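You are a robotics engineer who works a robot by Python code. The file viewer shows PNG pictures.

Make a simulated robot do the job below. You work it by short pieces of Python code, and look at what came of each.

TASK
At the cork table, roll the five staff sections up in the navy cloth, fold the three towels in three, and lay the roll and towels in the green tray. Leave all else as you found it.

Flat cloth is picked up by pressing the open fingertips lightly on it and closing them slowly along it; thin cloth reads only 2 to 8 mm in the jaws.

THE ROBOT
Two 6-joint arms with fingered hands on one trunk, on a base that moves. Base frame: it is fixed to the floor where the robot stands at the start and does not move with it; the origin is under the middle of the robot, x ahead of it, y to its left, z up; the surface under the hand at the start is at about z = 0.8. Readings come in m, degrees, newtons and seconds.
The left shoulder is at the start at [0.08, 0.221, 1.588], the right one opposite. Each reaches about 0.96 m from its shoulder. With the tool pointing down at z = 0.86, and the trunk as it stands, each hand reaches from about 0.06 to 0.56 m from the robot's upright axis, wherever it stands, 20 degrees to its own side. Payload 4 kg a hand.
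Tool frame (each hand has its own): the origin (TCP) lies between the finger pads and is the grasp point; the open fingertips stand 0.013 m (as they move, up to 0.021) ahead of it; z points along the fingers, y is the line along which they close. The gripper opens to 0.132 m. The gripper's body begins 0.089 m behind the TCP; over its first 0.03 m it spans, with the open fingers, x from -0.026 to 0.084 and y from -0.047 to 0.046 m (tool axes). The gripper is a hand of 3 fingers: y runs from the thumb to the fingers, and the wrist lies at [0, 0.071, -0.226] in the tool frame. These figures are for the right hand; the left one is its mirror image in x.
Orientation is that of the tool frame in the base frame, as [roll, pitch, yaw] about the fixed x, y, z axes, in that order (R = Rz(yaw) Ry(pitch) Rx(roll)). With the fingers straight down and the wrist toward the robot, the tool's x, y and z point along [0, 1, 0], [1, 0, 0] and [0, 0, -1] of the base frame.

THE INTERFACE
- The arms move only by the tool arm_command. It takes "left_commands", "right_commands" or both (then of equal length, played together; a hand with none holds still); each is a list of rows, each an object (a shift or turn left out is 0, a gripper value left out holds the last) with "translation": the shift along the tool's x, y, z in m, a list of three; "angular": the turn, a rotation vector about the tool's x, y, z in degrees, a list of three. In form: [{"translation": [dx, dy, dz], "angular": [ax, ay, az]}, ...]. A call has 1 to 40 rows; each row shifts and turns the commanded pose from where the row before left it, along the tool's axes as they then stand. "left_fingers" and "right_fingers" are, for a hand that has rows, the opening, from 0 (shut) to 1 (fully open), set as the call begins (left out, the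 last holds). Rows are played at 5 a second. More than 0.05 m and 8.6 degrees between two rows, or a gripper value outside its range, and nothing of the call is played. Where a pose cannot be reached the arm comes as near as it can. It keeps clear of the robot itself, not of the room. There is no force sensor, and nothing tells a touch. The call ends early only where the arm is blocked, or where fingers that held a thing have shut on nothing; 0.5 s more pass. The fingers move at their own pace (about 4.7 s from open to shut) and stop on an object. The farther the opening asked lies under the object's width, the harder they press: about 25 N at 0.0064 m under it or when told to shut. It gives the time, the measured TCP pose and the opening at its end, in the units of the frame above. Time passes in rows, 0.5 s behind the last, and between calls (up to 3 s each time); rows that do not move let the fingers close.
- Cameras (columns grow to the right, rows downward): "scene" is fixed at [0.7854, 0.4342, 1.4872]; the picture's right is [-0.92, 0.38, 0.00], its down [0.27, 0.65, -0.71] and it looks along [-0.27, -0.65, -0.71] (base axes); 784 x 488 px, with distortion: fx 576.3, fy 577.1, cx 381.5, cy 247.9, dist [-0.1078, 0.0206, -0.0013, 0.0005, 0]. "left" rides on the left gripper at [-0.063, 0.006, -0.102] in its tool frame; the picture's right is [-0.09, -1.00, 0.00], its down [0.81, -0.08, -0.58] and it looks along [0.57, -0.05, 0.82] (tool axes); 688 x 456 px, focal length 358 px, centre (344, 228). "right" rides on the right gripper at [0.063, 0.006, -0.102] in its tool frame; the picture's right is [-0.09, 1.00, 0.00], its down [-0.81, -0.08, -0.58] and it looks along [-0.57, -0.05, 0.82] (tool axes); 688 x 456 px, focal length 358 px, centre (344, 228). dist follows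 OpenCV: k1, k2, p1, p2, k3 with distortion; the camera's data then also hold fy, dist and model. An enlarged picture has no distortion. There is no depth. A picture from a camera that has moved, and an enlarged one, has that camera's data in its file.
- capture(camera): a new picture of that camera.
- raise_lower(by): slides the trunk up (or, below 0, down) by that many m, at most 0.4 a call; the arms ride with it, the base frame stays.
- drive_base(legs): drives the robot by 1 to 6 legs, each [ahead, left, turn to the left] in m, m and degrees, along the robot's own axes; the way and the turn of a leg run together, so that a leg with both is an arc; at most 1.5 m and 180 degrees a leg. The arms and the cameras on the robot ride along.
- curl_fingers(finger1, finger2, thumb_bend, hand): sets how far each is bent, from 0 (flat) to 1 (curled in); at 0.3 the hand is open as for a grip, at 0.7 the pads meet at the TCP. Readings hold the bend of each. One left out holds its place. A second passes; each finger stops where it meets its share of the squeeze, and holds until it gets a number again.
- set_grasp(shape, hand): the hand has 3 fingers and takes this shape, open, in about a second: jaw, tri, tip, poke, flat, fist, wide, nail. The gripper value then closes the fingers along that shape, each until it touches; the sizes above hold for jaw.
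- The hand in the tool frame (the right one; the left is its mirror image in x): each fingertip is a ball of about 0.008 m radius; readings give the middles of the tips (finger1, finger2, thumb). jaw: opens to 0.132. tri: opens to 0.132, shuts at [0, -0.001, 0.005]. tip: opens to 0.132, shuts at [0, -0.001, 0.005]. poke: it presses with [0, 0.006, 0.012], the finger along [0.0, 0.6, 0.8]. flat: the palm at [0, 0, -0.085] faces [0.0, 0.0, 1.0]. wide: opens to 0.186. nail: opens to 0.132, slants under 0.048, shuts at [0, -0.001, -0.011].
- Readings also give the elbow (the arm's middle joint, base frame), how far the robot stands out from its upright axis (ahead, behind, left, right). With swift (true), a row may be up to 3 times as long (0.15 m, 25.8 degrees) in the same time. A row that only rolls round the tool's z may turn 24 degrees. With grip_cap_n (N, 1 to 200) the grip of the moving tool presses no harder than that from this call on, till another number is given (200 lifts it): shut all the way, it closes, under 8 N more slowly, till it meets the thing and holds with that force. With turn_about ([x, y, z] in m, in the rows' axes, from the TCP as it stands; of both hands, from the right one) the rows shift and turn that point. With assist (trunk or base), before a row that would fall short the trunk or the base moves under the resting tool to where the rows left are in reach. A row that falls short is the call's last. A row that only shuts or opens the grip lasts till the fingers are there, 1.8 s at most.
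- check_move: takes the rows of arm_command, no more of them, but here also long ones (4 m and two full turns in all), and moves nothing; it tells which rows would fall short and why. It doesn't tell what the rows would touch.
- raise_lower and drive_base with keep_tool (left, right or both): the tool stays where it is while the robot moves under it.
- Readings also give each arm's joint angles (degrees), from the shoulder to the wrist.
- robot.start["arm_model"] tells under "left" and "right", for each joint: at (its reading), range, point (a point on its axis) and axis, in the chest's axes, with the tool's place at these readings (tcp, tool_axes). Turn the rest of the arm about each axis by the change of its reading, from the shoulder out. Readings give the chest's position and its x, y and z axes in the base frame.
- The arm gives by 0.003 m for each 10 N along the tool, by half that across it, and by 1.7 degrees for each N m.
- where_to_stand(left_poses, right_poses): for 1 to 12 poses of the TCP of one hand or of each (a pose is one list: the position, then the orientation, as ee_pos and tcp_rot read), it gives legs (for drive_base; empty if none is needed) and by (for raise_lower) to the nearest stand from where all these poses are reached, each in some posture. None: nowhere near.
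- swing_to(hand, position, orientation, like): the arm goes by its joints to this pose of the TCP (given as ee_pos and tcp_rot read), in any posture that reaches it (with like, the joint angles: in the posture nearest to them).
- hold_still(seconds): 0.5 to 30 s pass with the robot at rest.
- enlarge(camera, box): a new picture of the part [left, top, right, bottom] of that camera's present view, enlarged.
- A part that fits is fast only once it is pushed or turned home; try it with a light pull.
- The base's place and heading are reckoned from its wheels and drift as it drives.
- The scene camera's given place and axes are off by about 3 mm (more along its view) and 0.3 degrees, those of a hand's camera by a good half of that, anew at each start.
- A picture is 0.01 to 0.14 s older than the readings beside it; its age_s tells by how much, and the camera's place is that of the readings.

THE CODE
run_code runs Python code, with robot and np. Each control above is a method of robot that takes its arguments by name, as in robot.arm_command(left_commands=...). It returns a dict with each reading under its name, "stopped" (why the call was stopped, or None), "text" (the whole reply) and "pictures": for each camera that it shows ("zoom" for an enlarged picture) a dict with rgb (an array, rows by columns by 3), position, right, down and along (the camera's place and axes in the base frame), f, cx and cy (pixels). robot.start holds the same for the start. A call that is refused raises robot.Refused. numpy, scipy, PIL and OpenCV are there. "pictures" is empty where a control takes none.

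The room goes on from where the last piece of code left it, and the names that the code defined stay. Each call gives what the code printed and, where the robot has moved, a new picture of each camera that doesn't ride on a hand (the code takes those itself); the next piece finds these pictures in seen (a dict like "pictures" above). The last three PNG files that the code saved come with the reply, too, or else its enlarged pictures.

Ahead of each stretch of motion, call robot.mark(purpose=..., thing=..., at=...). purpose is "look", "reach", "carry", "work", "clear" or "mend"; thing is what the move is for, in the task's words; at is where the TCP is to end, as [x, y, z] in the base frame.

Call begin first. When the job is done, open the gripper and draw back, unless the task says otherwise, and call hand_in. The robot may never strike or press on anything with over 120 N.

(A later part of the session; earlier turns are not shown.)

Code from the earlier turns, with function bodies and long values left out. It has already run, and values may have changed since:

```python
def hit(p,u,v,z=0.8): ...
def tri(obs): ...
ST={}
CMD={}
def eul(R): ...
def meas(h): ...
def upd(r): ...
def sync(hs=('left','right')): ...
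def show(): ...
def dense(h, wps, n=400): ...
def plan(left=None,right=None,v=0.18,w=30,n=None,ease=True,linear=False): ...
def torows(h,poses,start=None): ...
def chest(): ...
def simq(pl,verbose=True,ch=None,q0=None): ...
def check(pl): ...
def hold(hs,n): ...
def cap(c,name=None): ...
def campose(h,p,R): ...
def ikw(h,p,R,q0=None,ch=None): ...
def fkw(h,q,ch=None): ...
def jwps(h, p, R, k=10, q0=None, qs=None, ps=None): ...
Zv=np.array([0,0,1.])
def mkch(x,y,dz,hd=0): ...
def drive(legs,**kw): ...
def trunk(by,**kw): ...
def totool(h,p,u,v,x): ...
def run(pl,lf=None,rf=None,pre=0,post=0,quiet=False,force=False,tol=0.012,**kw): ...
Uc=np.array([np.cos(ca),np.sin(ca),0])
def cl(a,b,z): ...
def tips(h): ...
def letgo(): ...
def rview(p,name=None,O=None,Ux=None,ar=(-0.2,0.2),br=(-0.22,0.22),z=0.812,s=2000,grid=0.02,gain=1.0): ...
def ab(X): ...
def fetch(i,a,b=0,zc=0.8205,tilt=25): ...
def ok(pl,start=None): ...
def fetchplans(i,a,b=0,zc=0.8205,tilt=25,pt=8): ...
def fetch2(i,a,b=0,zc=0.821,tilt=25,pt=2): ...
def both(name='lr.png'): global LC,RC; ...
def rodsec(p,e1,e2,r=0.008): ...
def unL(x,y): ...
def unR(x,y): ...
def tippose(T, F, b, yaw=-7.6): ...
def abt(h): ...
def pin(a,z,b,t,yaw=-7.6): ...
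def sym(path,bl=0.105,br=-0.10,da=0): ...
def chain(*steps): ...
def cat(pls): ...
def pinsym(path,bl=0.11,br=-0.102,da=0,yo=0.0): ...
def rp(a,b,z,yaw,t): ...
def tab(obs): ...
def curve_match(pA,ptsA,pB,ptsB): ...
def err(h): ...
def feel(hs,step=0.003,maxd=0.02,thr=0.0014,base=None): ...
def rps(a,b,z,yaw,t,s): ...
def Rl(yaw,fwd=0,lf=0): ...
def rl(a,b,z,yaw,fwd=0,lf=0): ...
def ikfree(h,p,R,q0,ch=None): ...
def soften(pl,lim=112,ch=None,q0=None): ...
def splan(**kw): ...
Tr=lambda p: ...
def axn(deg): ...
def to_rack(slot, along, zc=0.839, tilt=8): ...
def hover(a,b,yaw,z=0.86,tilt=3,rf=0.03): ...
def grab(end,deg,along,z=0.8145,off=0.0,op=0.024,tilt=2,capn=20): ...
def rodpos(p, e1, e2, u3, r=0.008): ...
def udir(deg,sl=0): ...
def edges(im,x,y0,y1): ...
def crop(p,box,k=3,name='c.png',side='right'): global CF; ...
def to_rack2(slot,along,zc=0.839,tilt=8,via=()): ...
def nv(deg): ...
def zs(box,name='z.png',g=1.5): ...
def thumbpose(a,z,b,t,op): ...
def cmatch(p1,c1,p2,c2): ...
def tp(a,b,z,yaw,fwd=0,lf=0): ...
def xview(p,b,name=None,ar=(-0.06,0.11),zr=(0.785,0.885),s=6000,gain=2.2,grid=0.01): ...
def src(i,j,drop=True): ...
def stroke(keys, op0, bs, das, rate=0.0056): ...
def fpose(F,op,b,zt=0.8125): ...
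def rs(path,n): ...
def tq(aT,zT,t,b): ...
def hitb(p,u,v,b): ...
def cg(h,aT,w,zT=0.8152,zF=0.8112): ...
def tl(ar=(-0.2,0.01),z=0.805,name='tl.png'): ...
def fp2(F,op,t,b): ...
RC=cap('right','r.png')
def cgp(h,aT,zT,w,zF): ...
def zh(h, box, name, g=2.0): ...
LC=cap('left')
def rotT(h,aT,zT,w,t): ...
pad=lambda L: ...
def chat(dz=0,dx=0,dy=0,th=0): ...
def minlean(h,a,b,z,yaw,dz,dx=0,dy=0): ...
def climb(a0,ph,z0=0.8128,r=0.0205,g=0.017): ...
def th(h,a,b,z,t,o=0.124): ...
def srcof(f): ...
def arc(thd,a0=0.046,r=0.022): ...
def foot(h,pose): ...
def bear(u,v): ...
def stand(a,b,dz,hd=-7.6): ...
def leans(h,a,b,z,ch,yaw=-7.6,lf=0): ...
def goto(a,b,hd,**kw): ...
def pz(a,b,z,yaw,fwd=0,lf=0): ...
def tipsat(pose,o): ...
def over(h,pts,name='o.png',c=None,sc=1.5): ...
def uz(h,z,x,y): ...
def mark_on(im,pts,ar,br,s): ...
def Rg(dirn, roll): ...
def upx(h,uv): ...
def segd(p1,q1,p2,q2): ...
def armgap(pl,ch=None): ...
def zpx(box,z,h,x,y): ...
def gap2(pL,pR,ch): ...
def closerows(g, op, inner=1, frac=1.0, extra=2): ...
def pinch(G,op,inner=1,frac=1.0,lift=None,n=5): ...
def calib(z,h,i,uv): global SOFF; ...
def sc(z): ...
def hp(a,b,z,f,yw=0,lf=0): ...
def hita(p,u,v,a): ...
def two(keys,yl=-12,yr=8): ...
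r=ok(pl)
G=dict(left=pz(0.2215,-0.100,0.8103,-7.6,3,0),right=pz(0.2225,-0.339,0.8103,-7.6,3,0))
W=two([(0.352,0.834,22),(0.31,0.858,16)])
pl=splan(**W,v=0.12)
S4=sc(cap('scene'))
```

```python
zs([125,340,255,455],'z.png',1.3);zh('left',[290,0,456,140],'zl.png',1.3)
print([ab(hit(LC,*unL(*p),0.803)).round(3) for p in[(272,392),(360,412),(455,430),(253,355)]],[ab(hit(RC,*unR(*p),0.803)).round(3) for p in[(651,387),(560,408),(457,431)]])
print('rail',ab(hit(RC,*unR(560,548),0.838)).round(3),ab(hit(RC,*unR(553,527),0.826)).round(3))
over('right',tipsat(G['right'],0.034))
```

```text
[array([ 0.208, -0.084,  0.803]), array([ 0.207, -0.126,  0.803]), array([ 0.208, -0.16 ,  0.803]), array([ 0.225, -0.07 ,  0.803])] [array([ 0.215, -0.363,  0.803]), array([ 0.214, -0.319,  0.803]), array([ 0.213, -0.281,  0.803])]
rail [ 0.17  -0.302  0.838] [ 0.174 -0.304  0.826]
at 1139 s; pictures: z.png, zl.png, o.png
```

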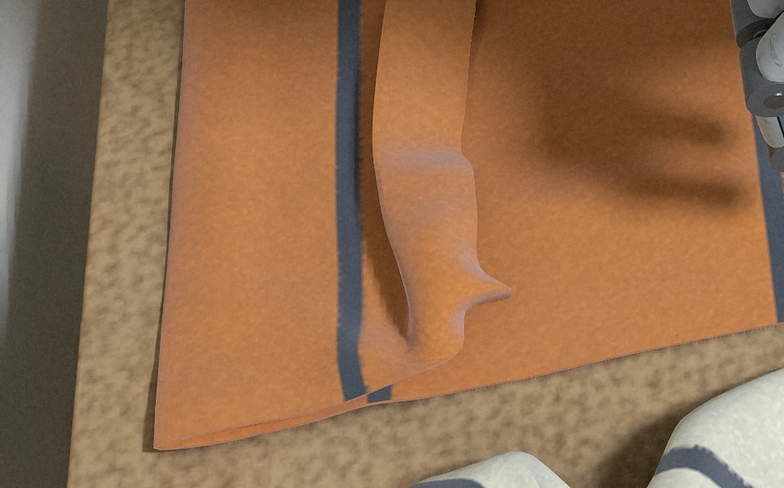

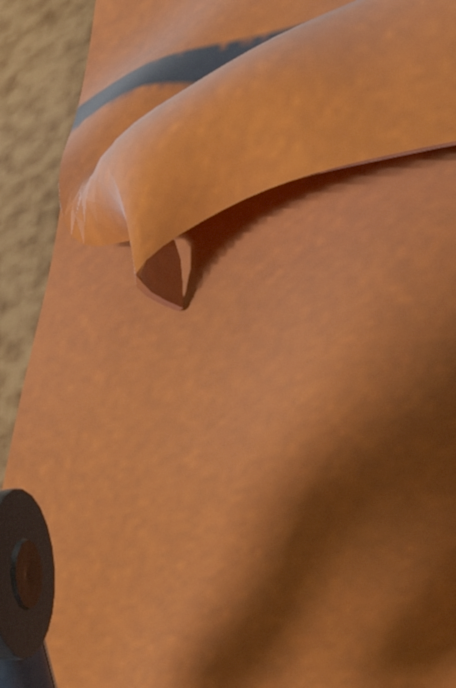

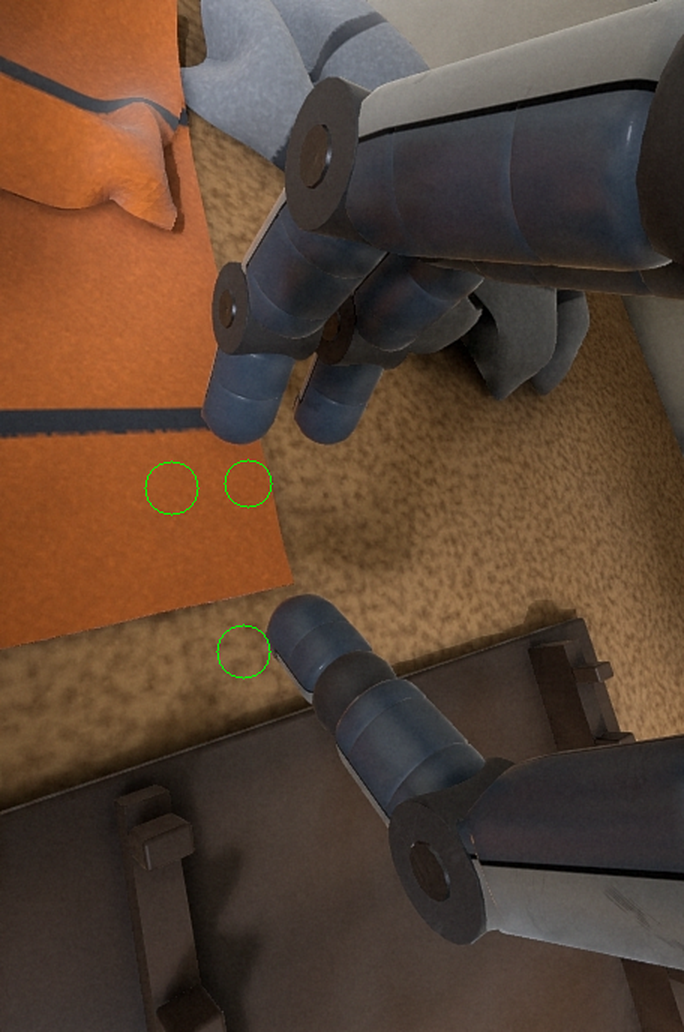

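```python
G=dict(left=pz(0.215,-0.100,0.8103,-7.6,3,0),right=pz(0.2205,-0.339,0.8103,-7.6,3,0))
pinch(G,0.034,1,1.0,lift=Zv*0.035+Uc*0.015)
both('a.png')
```

```text
left [[0.2407, -0.1124, 0.8122], [0.2409, -0.088, 0.8119], [0.191, -0.1008, 0.8101]] [ 0.001 -0.     0.   ]
right [[0.2458, -0.3282, 0.8138], [0.2457, -0.3523, 0.8137], [0.1964, -0.3407, 0.8103]] [ 0.    -0.002  0.001]
t 1144.6 stopped None base [0.2238, 0.0465, -7.4] chest z 1.5107
  left [0.731 0.028 0.85 ] [174.9, 0.5, 82.9] w 0.0 q [-19.3, 22.2, 0.0, 58.1, 12.5, -112.7, 21.0] err [ 0.6  0.3 -0.5]
  right [ 0.705 -0.212  0.85 ] [167.4, -0.4, 82.6] w 0.0 q [-3.6, 12.3, 0.0, 73.1, 2.1, -112.6, 3.8] err [ 0.5 -1.7 -0.6]
left [[-0.0125, 0.0027, 0.005], [0.0117, 0.0025, 0.0055], [0.0001, -0.0054, 0.0039]]
right [[0.0121, 0.003, 0.0052], [-0.0123, 0.0036, 0.0046], [0.0004, -0.0036, 0.0032]]
at 1145 s; pictures: scene, a.png
```

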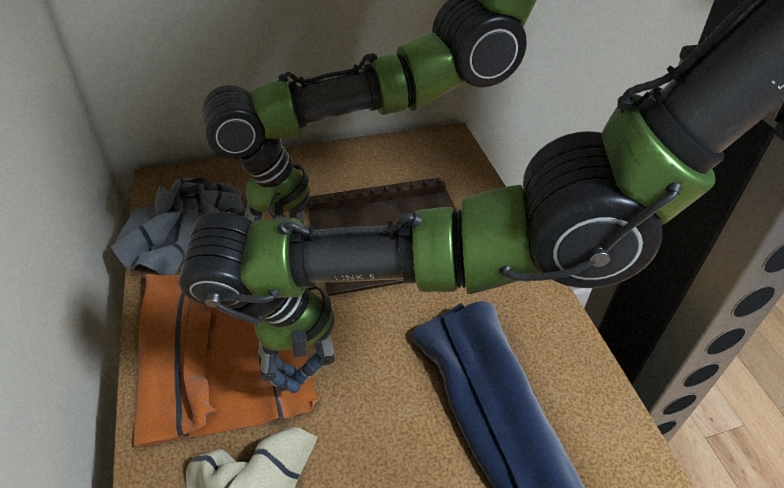

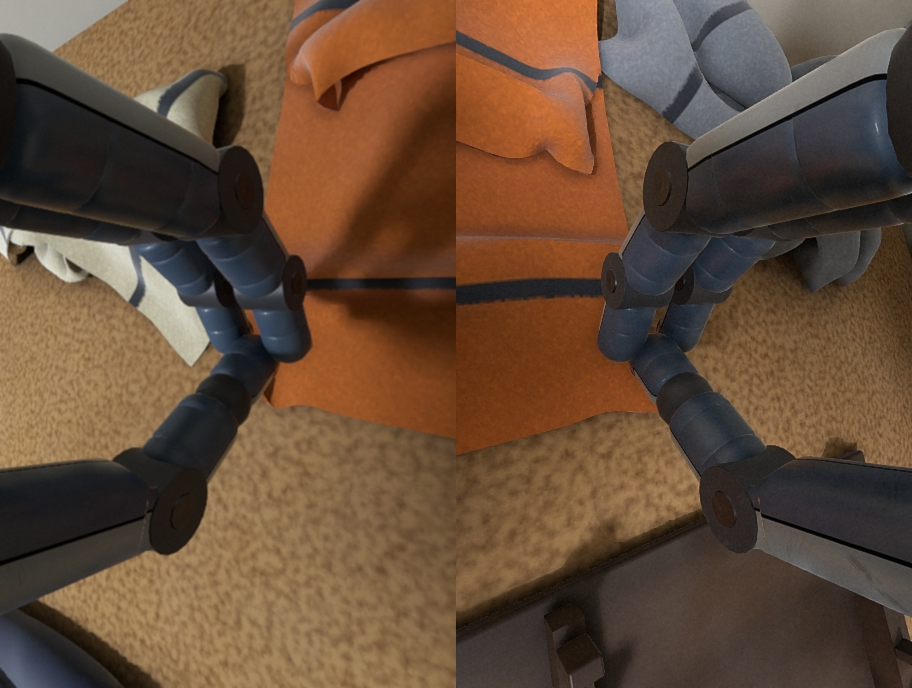

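```python
print([ab(hit(LC,*unL(*p),0.803)).round(3) for p in[(270,404),(295,405),(360,420),(455,438)]],[ab(hit(RC,*unR(*p),0.803)).round(3) for p in[(655,412),(615,411),(560,430),(457,454)]])
S4=sc(cap('scene'));rview(S4,'r.png',ar=(0.15,0.52),br=(-0.42,0.02),z=0.805,s=2200,gain=1.3,grid=0.02);zs([240,350,350,430],'z.png',1.3)
for h,b_ in(('left',-0.1),('right',-0.339)):print(h,leans(h,0.235,b_,0.8135,chest()),leans(h,0.235,b_,0.8135,(chest()[0]+Zv*0.03,chest()[1])))
```

```text
[array([ 0.222, -0.087,  0.803]), array([ 0.224, -0.1  ,  0.803]), array([ 0.223, -0.128,  0.803]), array([ 0.224, -0.16 ,  0.803])] [array([ 0.228, -0.358,  0.803]), array([ 0.233, -0.339,  0.803]), array([ 0.23 , -0.315,  0.803]), array([ 0.23 , -0.281,  0.803])]
left (-4, 88) (0, 88)
right (-8, 88) (-4, 88)
at 1147 s; pictures: r.png, z.png
```

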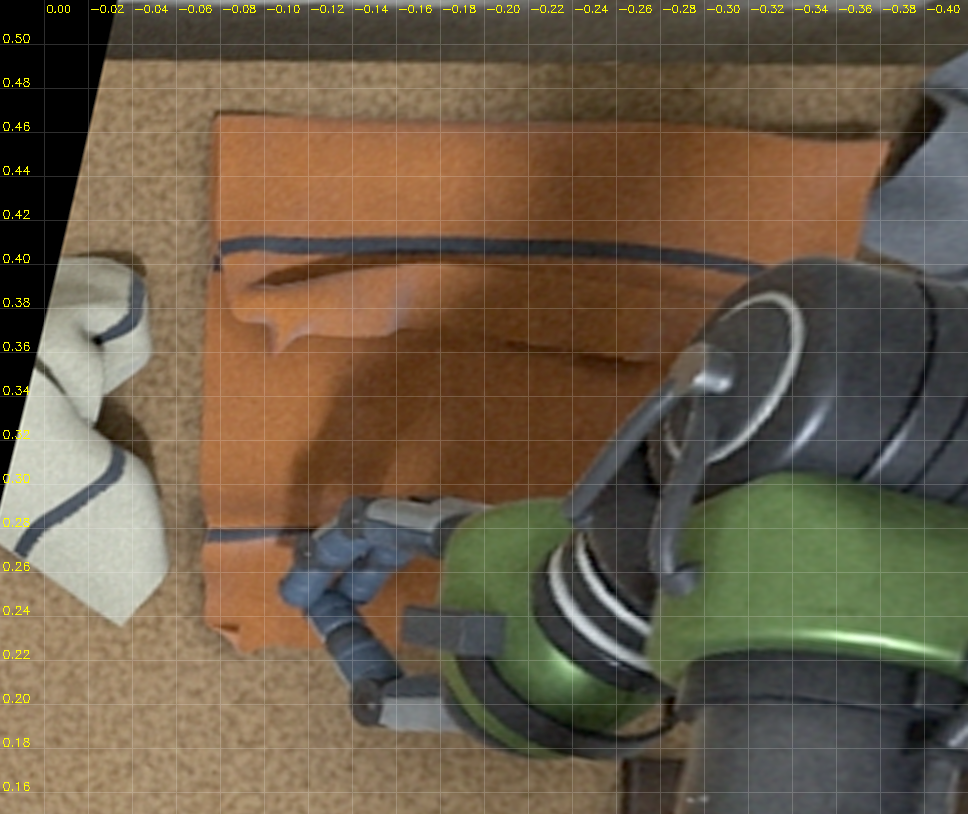

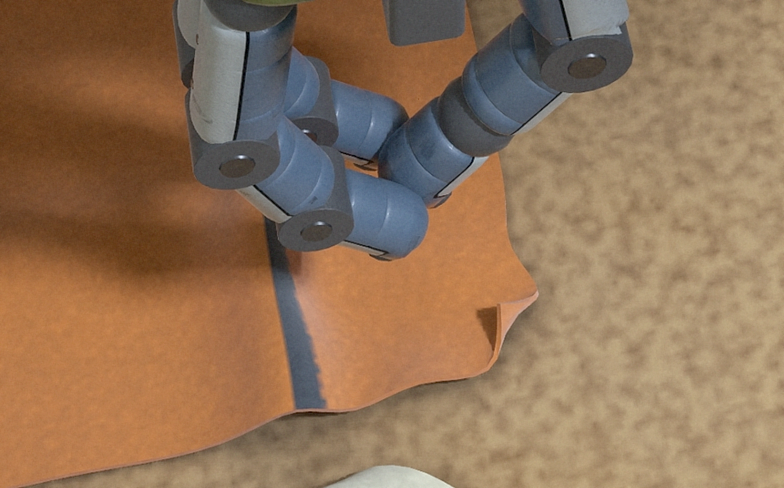

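```python
def pinch(G,op,inner=1,frac=1.0,lift=None,n=5,via=None,opn=None,zlow=None):
    W={h:((via[h] if via else [])+[g]) for h,g in G.items()}
    pl=soften(plan(**W,n=n),lim=113.6)
    o={h:(opn if h in G else None) for h in('left','right')}
    run(pl,o['left'],o['right'],quiet=True)
    for h in G: print(h,abt(h),err(h).round(4))
    if zlow is not None:
        hi=max(max(t[2] for t in abt(h)) for h in G)
        if hi>zlow: raise RuntimeError('tips too high')
    inn=inner if isinstance(inner,dict) else {h:inner for h in G}
    run({h:closerows(CMD[h],op,inn[h],frac) for h in G},0 if 'left' in G else None,0 if 'right' in G else None,quiet=True,grip_cap_n=22)
    lift=Zv*0.04 if lift is None else lift
    run(splan(**{h:[(CMD[h][0]+(lift[h] if isinstance(lift,dict) else lift),CMD[h][1])] for h in G},n=4))
    for h in G: print(h,ST[h+'_fingertips'])
G=dict(left=pz(0.2335,-0.100,0.8078,-7.6,0,0),right=pz(0.2405,-0.339,0.8075,-7.6,0,0))
robot.mark(purpose='mend',thing='orange towel',at=G['left'][0].round(3).tolist())
pinch(G,0.034,0,0,lift=Zv*0.035+Uc*0.02,n=7,opn=0.034,via={h:[(G[h][0]+Zv*0.018,Rl(-7.6,5))] for h in G},zlow=0.8115)
both('a.png')
```

```text
left [[0.261, -0.1119, 0.8096], [0.2607, -0.0888, 0.8096], [0.2098, -0.1003, 0.8103]] [ 0.002 -0.     0.002]
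right [[0.2669, -0.3285, 0.81], [0.267, -0.3524, 0.8095], [0.2162, -0.3411, 0.8108]] [ 0.001 -0.002  0.002]
t 1154.6 stopped None base [0.2238, 0.0465, -7.4] chest z 1.5107
  left [0.739 0.026 0.847] [-180.0, -0.2, 82.5] w 0.0 q [-18.7, 28.8, 0.0, 46.1, 12.8, -112.7, 19.7] err [ 1.2 -0.1 -0.6]
  right [ 0.714 -0.212  0.846] [168.9, -0.8, 82.1] w 0.0032 q [-3.4, 14.9, 0.0, 68.9, 2.7, -112.4, 4.0] err [ 0.9 -1.  -1.1]
left [[-0.0119, 0.009, 0.0042], [0.0118, 0.0111, 0.0034], [0.0001, -0.0007, 0.0023]]
right [[0.0118, 0.0124, 0.0046], [-0.0121, 0.012, 0.0041], [0.0, -0.0012, 0.0012]]
at 1155 s; pictures: scene, a.png
```

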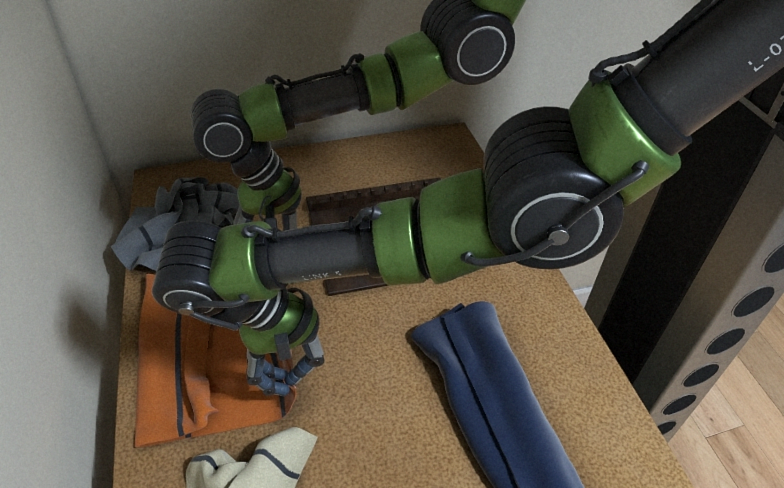

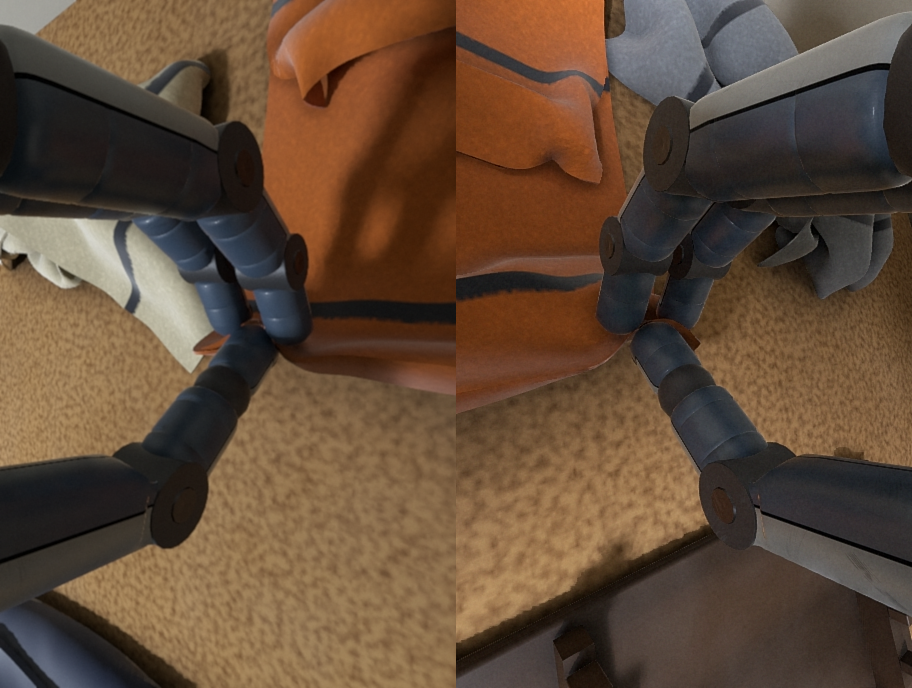

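```python
BL,BR=-0.100,-0.339
robot.mark(purpose='work',thing='orange towel',at=cl(0.435,-0.22,0.83).round(3).tolist())
pl=splan(**two([(0.29,0.882,14),(0.34,0.897,20),(0.39,0.885,25),(0.422,0.856,30),(0.436,0.834,32)],0,0),v=0.1);r=ok(pl);print(r);simq(pl)
run(pl,post=1)
S4=sc(cap('scene'));both('a.png');rview(S4,'r.png',ar=(0.25,0.52),br=(-0.42,0.02),z=0.812,s=2200,gain=1.3,grid=0.02);
```

```text
left hand would fall short: row 13, 14 (row 13: the arm is stretched; short by 0.01 m and 1.0 degrees; the last pose is in reach with the trunk moved by -0.15 m; with assist the robot looks for a place from which the rows are in reach)
left n 14 maxerr 0.0153@13 qmin [ -19.   22.    0.   18.    2. -112.   16.] qmax [-17.  45.   0.  65.  13. -72.  21.] maxstep 16.0 end elbow/wrist [[0.58, 0.14, 1.26], [0.85, 0.02, 1.08]]
right n 14 maxerr 0.0002@3 qmin [  -4.   13.    0.   29.    1. -112.    3.] qmax [ -3.  38.   0.  77.   3. -74.   4.] maxstep 8.0 end elbow/wrist [[0.53, -0.2, 1.24], [0.83, -0.23, 1.07]]
left n 14 maxerr 0.0153@13 qmin [ -19.   22.    0.   18.    2. -112.   16.] qmax [-17.  45.   0.  65.  13. -72.  21.] maxstep 16.0 end elbow/wrist [[0.58, 0.14, 1.26], [0.85, 0.02, 1.08]]
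right n 14 maxerr 0.0002@3 qmin [  -4.   13.    0.   29.    1. -112.    3.] qmax [ -3.  38.   0.  77.   3. -74.   4.] maxstep 8.0 end elbow/wrist [[0.53, -0.2, 1.24], [0.83, -0.23, 1.07]]
Traceback (most recent call last):
  File "code420", line 4, in <module>
    run(pl,post=1)
    ~~~^^^^^^^^^^^
  File "code14", line 13, in run
    simq(pl);raise RuntimeError(t[:700])
             ^^^^^^^^^^^^^^^^^^^^^^^^^^^
RuntimeError: left hand would fall short: row 13, 14 (row 13: the arm is stretched; short by 0.01 m and 1.0 degrees; the last pose is in reach with the trunk moved by -0.15 m; with assist the robot looks for a place from which the rows are in reach)
left fingertips at the last pose, as now bent (base frame): [[0.925, -0.01, 0.839], [0.93, 0.013, 0.841], [0.917, 0.003, 0.836]]
right fingertips at the last pose, as now bent (base frame): [[0.899, -0.225, 0.842], [0.895, -0.248, 0.841], [0.885, -0.235, 0.836]]
at 1155 s; pictures: scene
```

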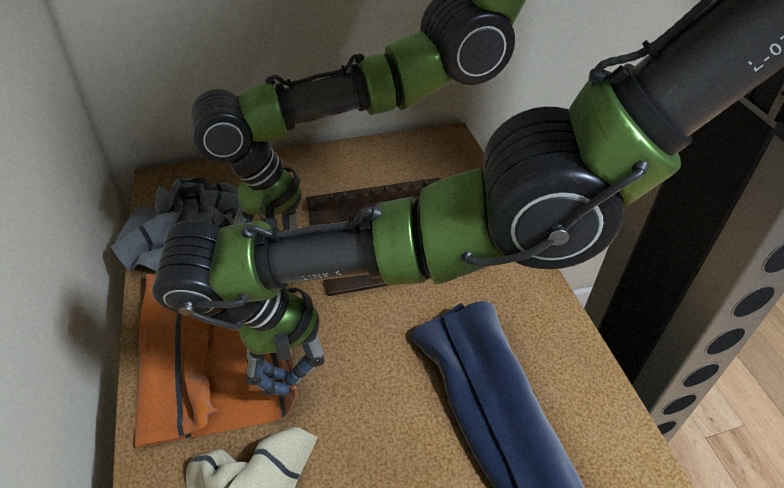

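```python
pl=splan(**two([(0.29,0.882,16),(0.34,0.897,25),(0.392,0.885,29)],0,0),v=0.1);run(pl,quiet=True)
trunk(-0.08,keep_tool='both')
pl=splan(**two([(0.421,0.858,24),(0.436,0.834,20)],0,0),v=0.08);print(ok(pl));simq(pl)
run(pl,post=1)
S4=sc(cap('scene'));both('a.png');rview(S4,'r.png',ar=(0.25,0.52),br=(-0.42,0.02),z=0.812,s=2200,gain=1.3,grid=0.02);
```

```text
t 1159.4 stopped None base [0.2238, 0.0465, -7.4] chest z 1.4302
  left [0.873 0.009 0.889] [151.1, 0.1, 82.5] w 0.0 q [-18.0, 27.4, 0.0, 70.3, 3.7, -108.0, 18.8] err [0. 0. 0.]
  right [ 0.841 -0.23   0.889] [150.8, -0.3, 82.8] w 0.0032 q [-3.3, 22.7, 0.0, 77.7, 0.8, -110.9, 3.1] err [0. 0. 0.]
OK
left n 6 maxerr 0.0720@5 qmin [ -18.   29.    0.   10.    4. -107.   14.] qmax [-16.  56.   0.  67.   5. -85.  19.] maxstep 18.0 end elbow/wrist [[0.63, 0.12, 1.25], [0.9, 0.01, 1.08]]
right n 6 maxerr 0.0000@4 qmin [  -3.   24.    0.   36.    1. -110.    3.] qmax [ -3.  42.   0.  74.   1. -99.   3.] maxstep 10.0 end elbow/wrist [[0.55, -0.21, 1.18], [0.87, -0.23, 1.07]]
t 1161.3 stopped None base [0.2238, 0.0465, -7.4] chest z 1.4306
  left [0.919 0.002 0.838] [159.6, -0.1, 82.4] w 0.0 q [-15.8, 56.6, 0.0, 8.2, 5.1, -83.5, 14.4] err [ 2.  -0.1 -1.1]
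  right [ 0.885 -0.235  0.838] [160.0, 0.2, 82.3] w 0.003 q [-3.1, 40.8, 0.0, 39.5, 0.9, -100.1, 3.3] err [ 0.1 -0.1 -1.2]
at 1161 s; pictures: scene, a.png, r.png
```

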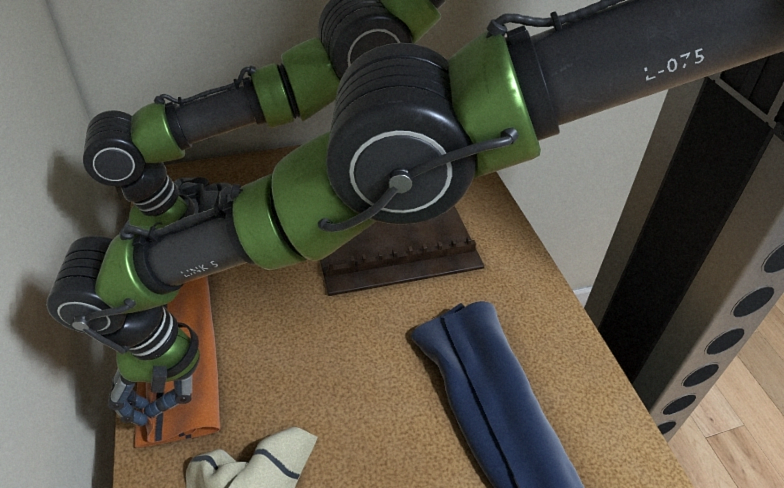

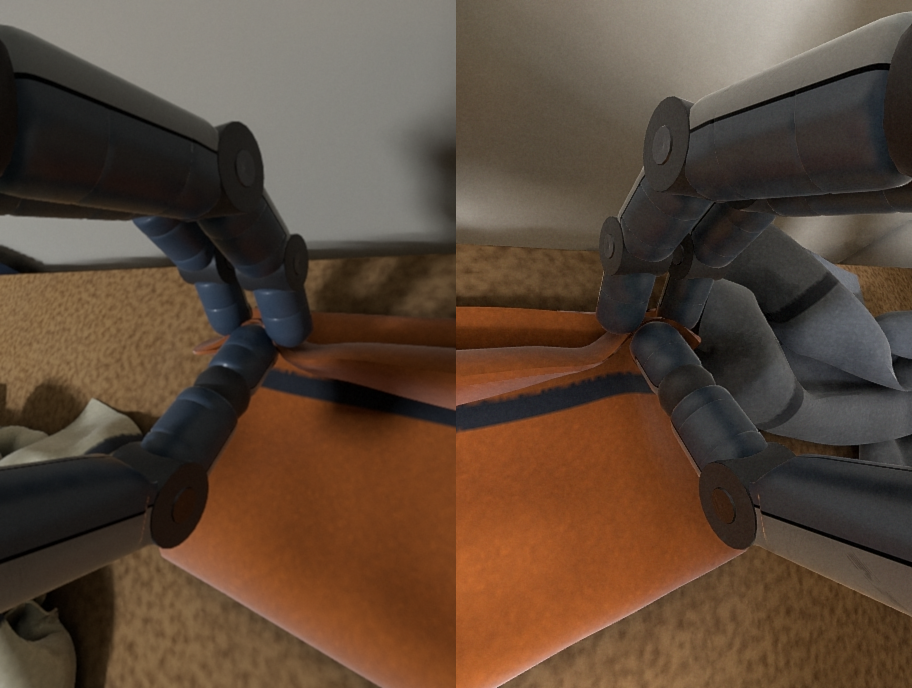

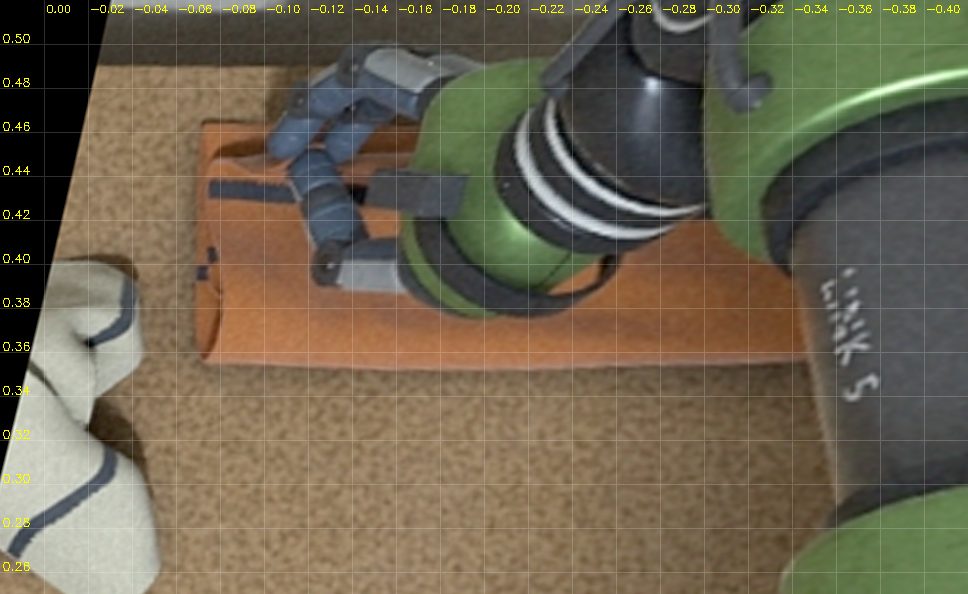

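```python
run(splan(**two([(0.41,0.832,20)],0,0),n=4),post=1)
S4=sc(cap('scene'));both('a.png');rview(S4,'r.png',ar=(0.25,0.52),br=(-0.42,0.02),z=0.812,s=2200,gain=1.3,grid=0.02);zs([120,380,250,460],'z.png',1.3);
```

```text
t 1162.6 stopped None base [0.2238, 0.0465, -7.4] chest z 1.4307
  left [0.89  0.006 0.837] [159.6, -0.1, 82.4] w 0.0 q [-16.6, 39.6, 0.0, 41.4, 5.4, -99.7, 16.6] err [-0.5  0.3  0.4]
  right [ 0.86  -0.23   0.836] [160.0, 0.2, 82.3] w 0.003 q [-3.3, 34.0, 0.0, 51.2, 1.0, -105.0, 3.6] err [ 0.5  0.6 -0.6]
at 1163 s; pictures: scene, a.png, r.png, z.png
```

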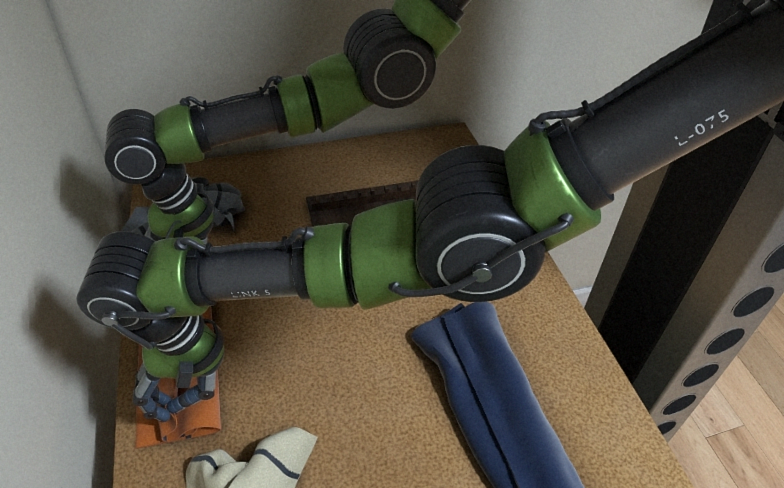

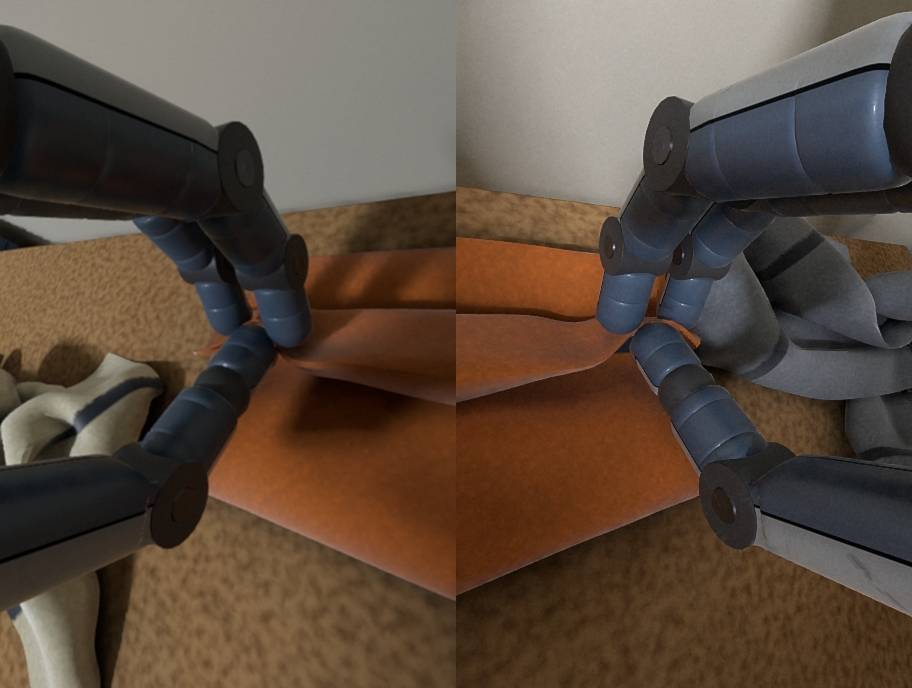

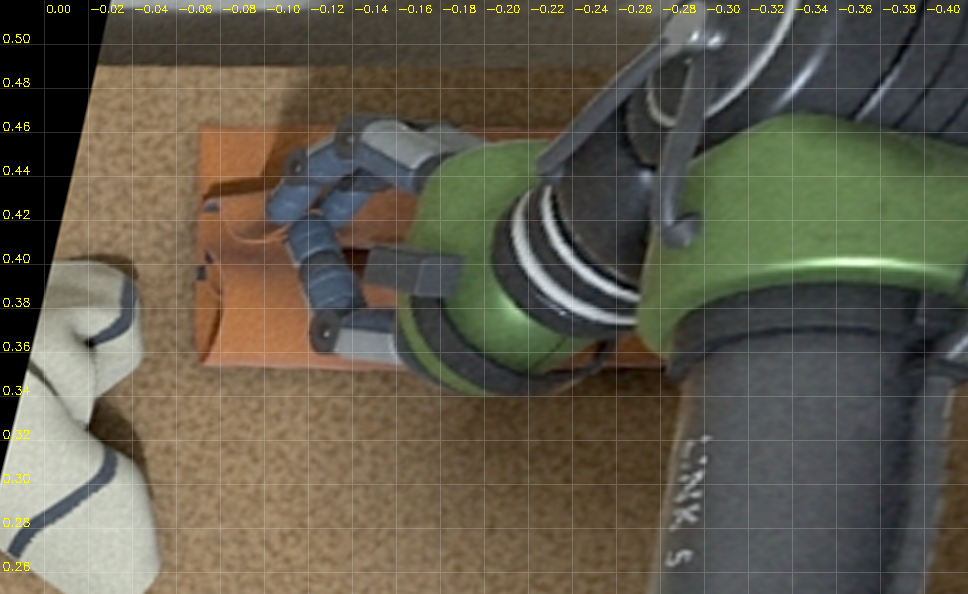

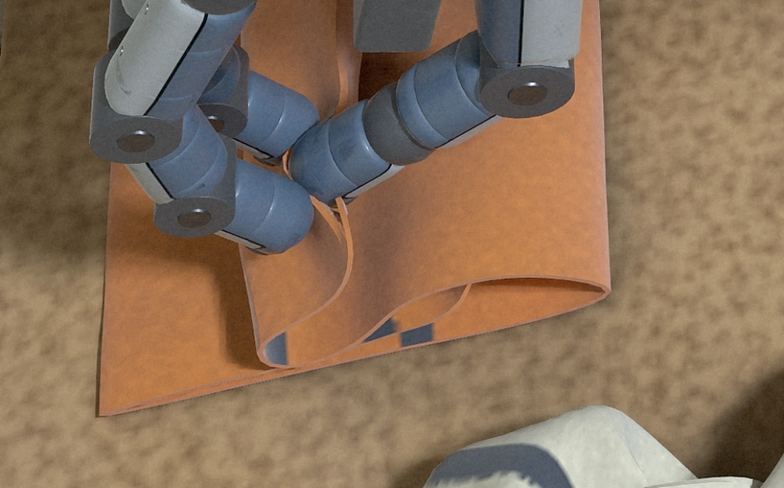

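```python
robot.mark(purpose='mend',thing='orange towel',at=cl(0.41,-0.22,0.835).round(3).tolist())
pl=splan(**two([(0.395,0.878,28),(0.345,0.896,30),(0.29,0.872,28),(0.262,0.828,24)],0,0),v=0.11);print(ok(pl))
run(pl,post=1)
S4=sc(cap('scene'));both('a.png');zs([150,340,330,460],'z.png',1.3);
```

```text
OK
t 1165.8 stopped None base [0.2238, 0.0465, -7.4] chest z 1.4307
  left [0.743 0.027 0.832] [155.6, 0.1, 82.5] w 0.0 q [-22.4, 9.8, 0.0, 86.6, 6.3, -110.6, 23.9] err [-1.   1.1 -0.3]
  right [ 0.712 -0.211  0.833] [154.9, 0.1, 82.3] w 0.003 q [-4.6, 4.4, 0.0, 93.3, 1.2, -112.4, 5.1] err [-0.3  0.5 -0.1]
at 1166 s; pictures: scene, a.png, z.png
```

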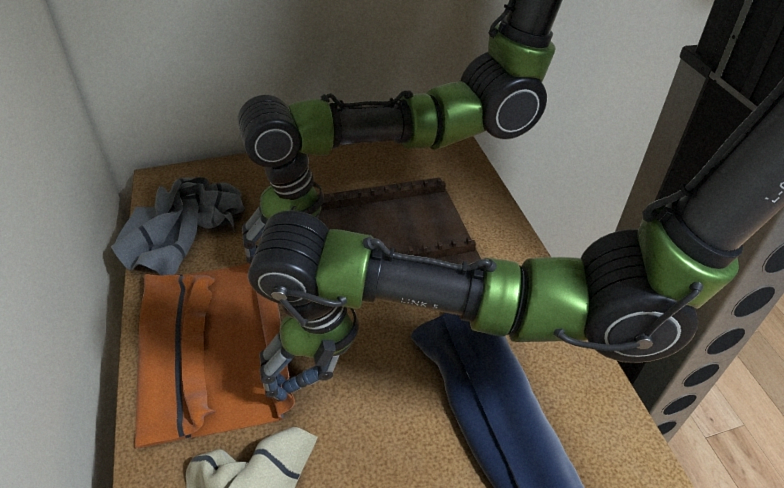

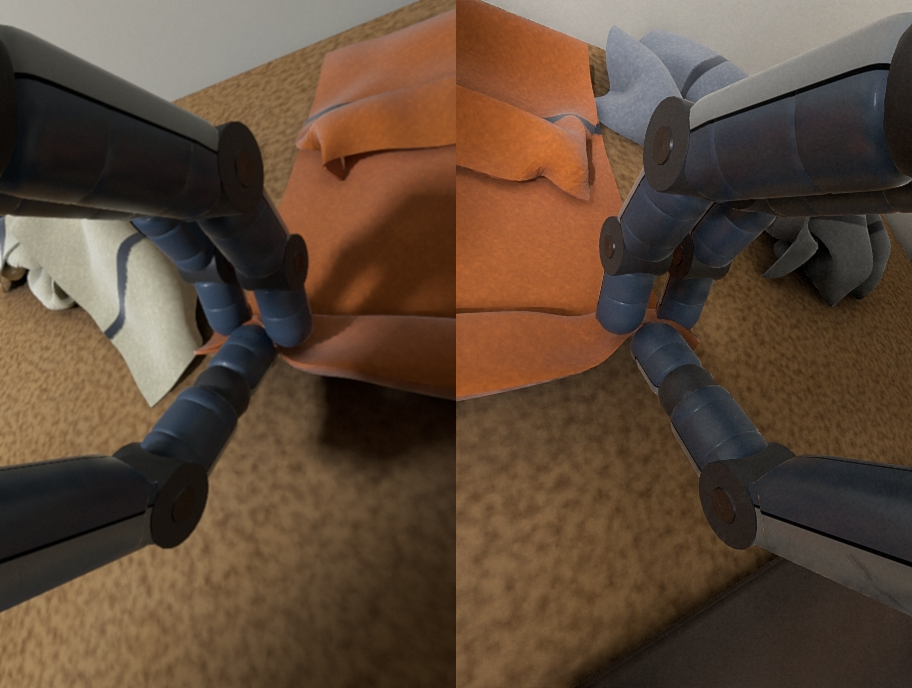

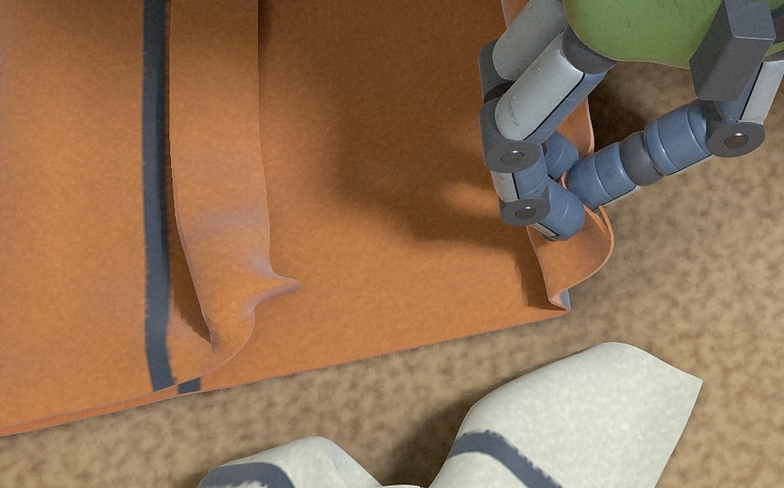

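```python
robot.mark(purpose='work',thing='orange towel',at=cl(0.42,-0.22,0.83).round(3).tolist())
pl=splan(**two([(0.29,0.855,26),(0.345,0.866,24),(0.395,0.85,21),(0.418,0.832,20)],0,0),v=0.1);print(ok(pl))
run(pl,post=1)
S4=sc(cap('scene'));both('a.png');rview(S4,'r.png',ar=(0.25,0.52),br=(-0.42,0.02),z=0.808,s=2200,gain=1.3,grid=0.02);zs([120,380,250,460],'z.png',1.3);
```

```text
OK
t 1168.8 stopped None base [0.2238, 0.0465, -7.4] chest z 1.4307
  left [0.899 0.005 0.837] [159.6, -0.2, 82.5] w 0.0 q [-16.3, 42.3, 0.0, 36.5, 5.2, -97.5, 16.2] err [-0.2  0.6  0.2]
  right [ 0.867 -0.232  0.836] [160.1, 0.1, 82.3] w 0.003 q [-3.2, 36.0, 0.0, 47.8, 1.0, -103.7, 3.5] err [ 0.1  0.2 -0.3]
at 1169 s; pictures: scene, a.png, r.png, z.png
```

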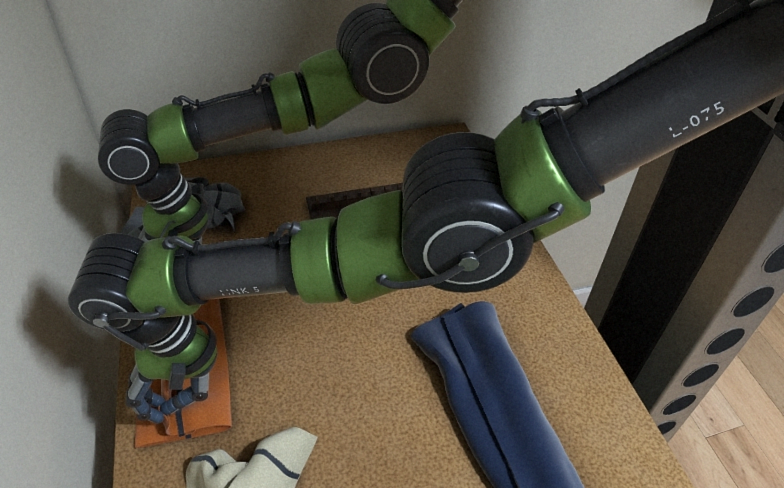

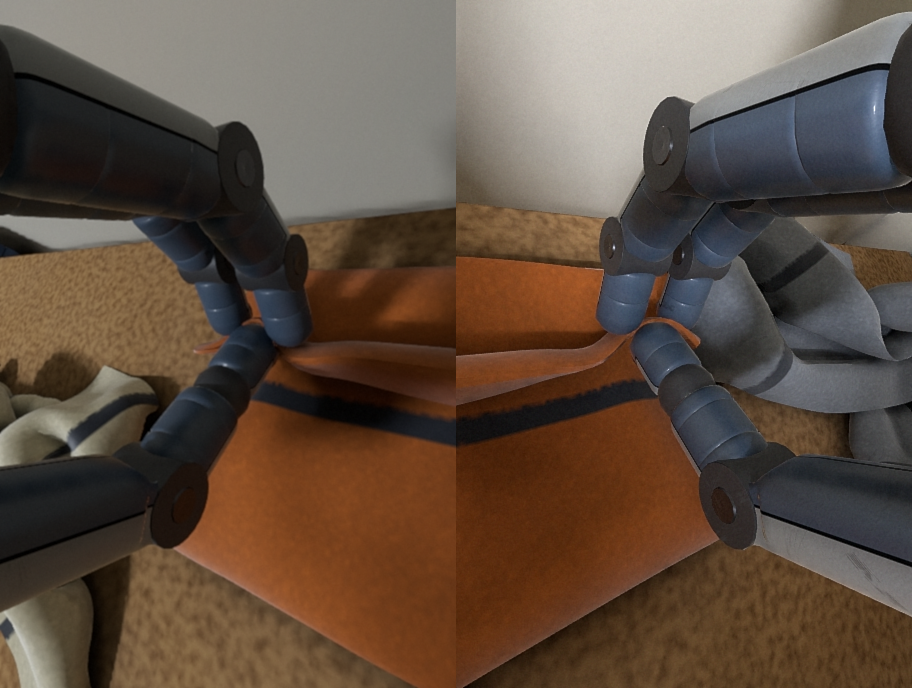

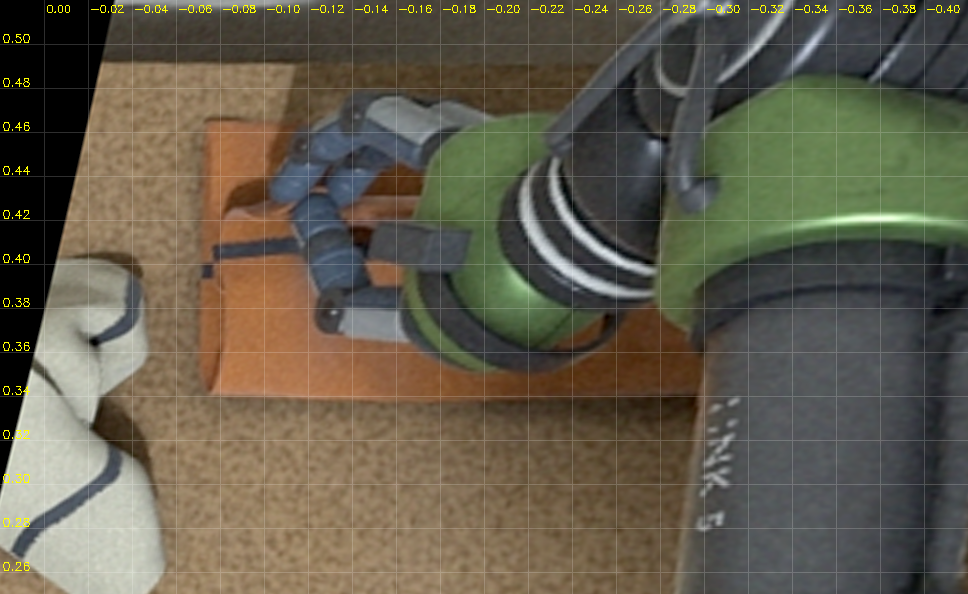

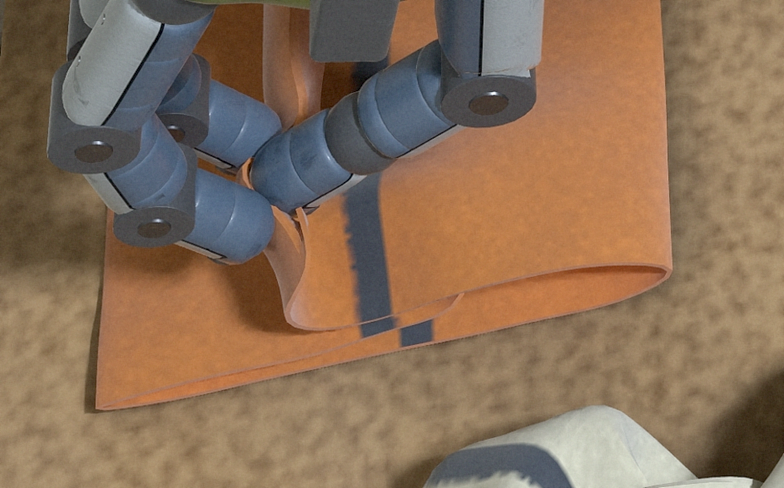

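```python
pl1=splan(**two([(0.437,0.823,30)],0,0),n=3);print(ok(pl1),ok(splan(**two([(0.437,0.823,30),(0.466,0.83,38)],0,0))))
run(pl1,quiet=True)
robot.mark(purpose='clear',thing='orange towel',at=cl(0.42,-0.22,0.9).round(3).tolist())
pl=plan(**two([(0.466,0.83,38)],0,0),n=5,ease=False)
run(pl,0.024,0.024,quiet=True);print(abt('left'),abt('right'))
run(splan(**two([(0.462,0.86,38),(0.41,0.92,42)],0,0),v=0.14),0.05,0.05)
S4=sc(cap('scene'));both('a.png');zs([110,260,270,460],'z.png',1.3);
```

```text
OK OK
[[0.4813, -0.1108, 0.8432], [0.4824, -0.0875, 0.8439], [0.4478, -0.0996, 0.8187]] [[0.4808, -0.3274, 0.8423], [0.482, -0.3513, 0.8414], [0.4474, -0.3394, 0.8178]]
t 1173.2 stopped None base [0.2238, 0.0465, -7.4] chest z 1.4307
  left [0.888 0.007 0.924] [137.6, -0.2, 82.4] w 0.049 q [-19.4, 21.7, 0.0, 81.9, -1.1, -101.2, 19.1] err [-1.   0.8  0.3]
  right [ 0.858 -0.23   0.923] [138.0, 0.3, 82.1] w 0.049 q [-4.0, 17.7, 0.0, 87.9, -0.5, -103.4, 4.2] err [ 0.2  0.5 -0.2]
at 1173 s; pictures: scene, a.png, z.png
```

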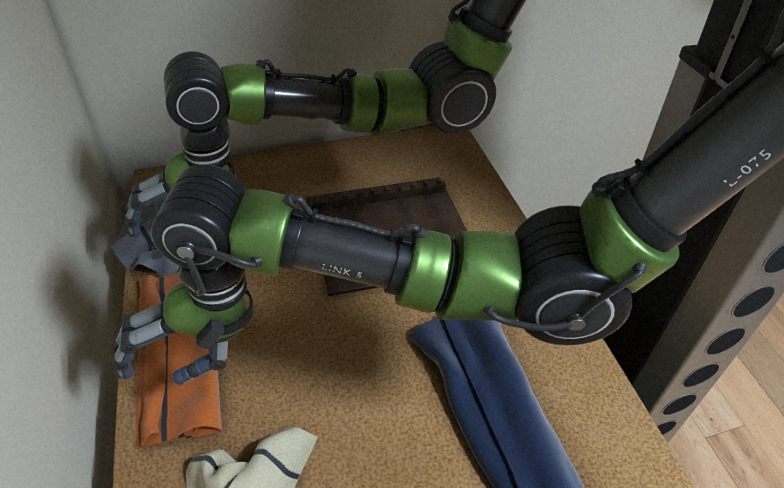

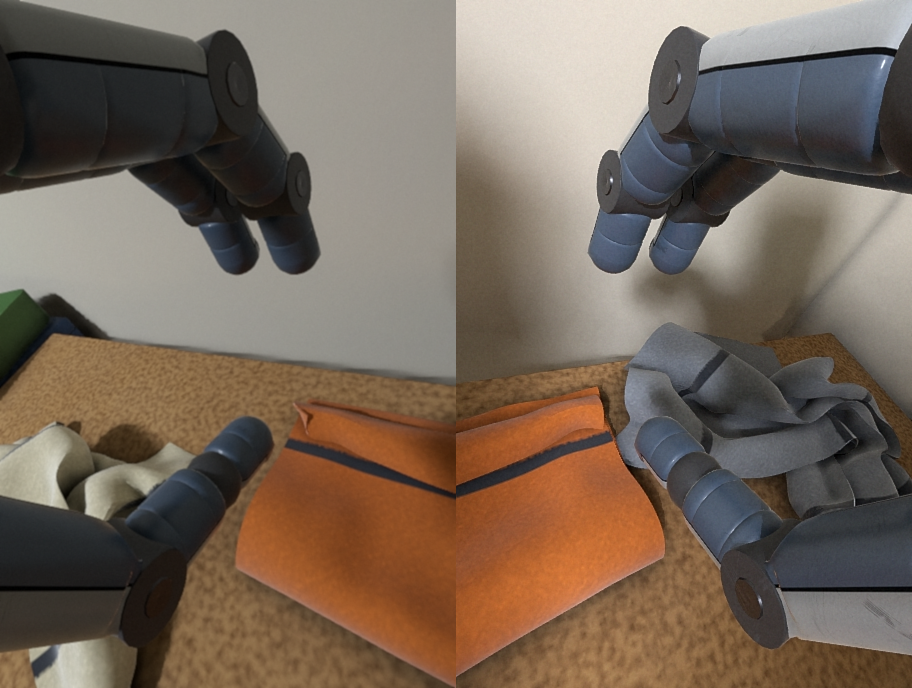

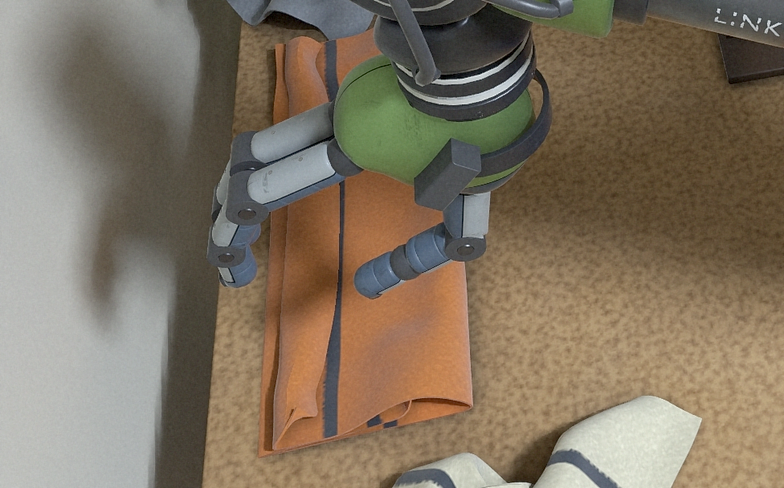

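```python
zs([120,395,230,460],'z.png',1.3);zh('left',[225,380,456,600],'zl.png',1.2);rview(S4,'r.png',ar=(0.2,0.52),br=(-0.42,0.06),z=0.808,s=2200,gain=1.3,grid=0.02);
```

```text
at 1173 s; pictures: z.png, zl.png, r.png
```

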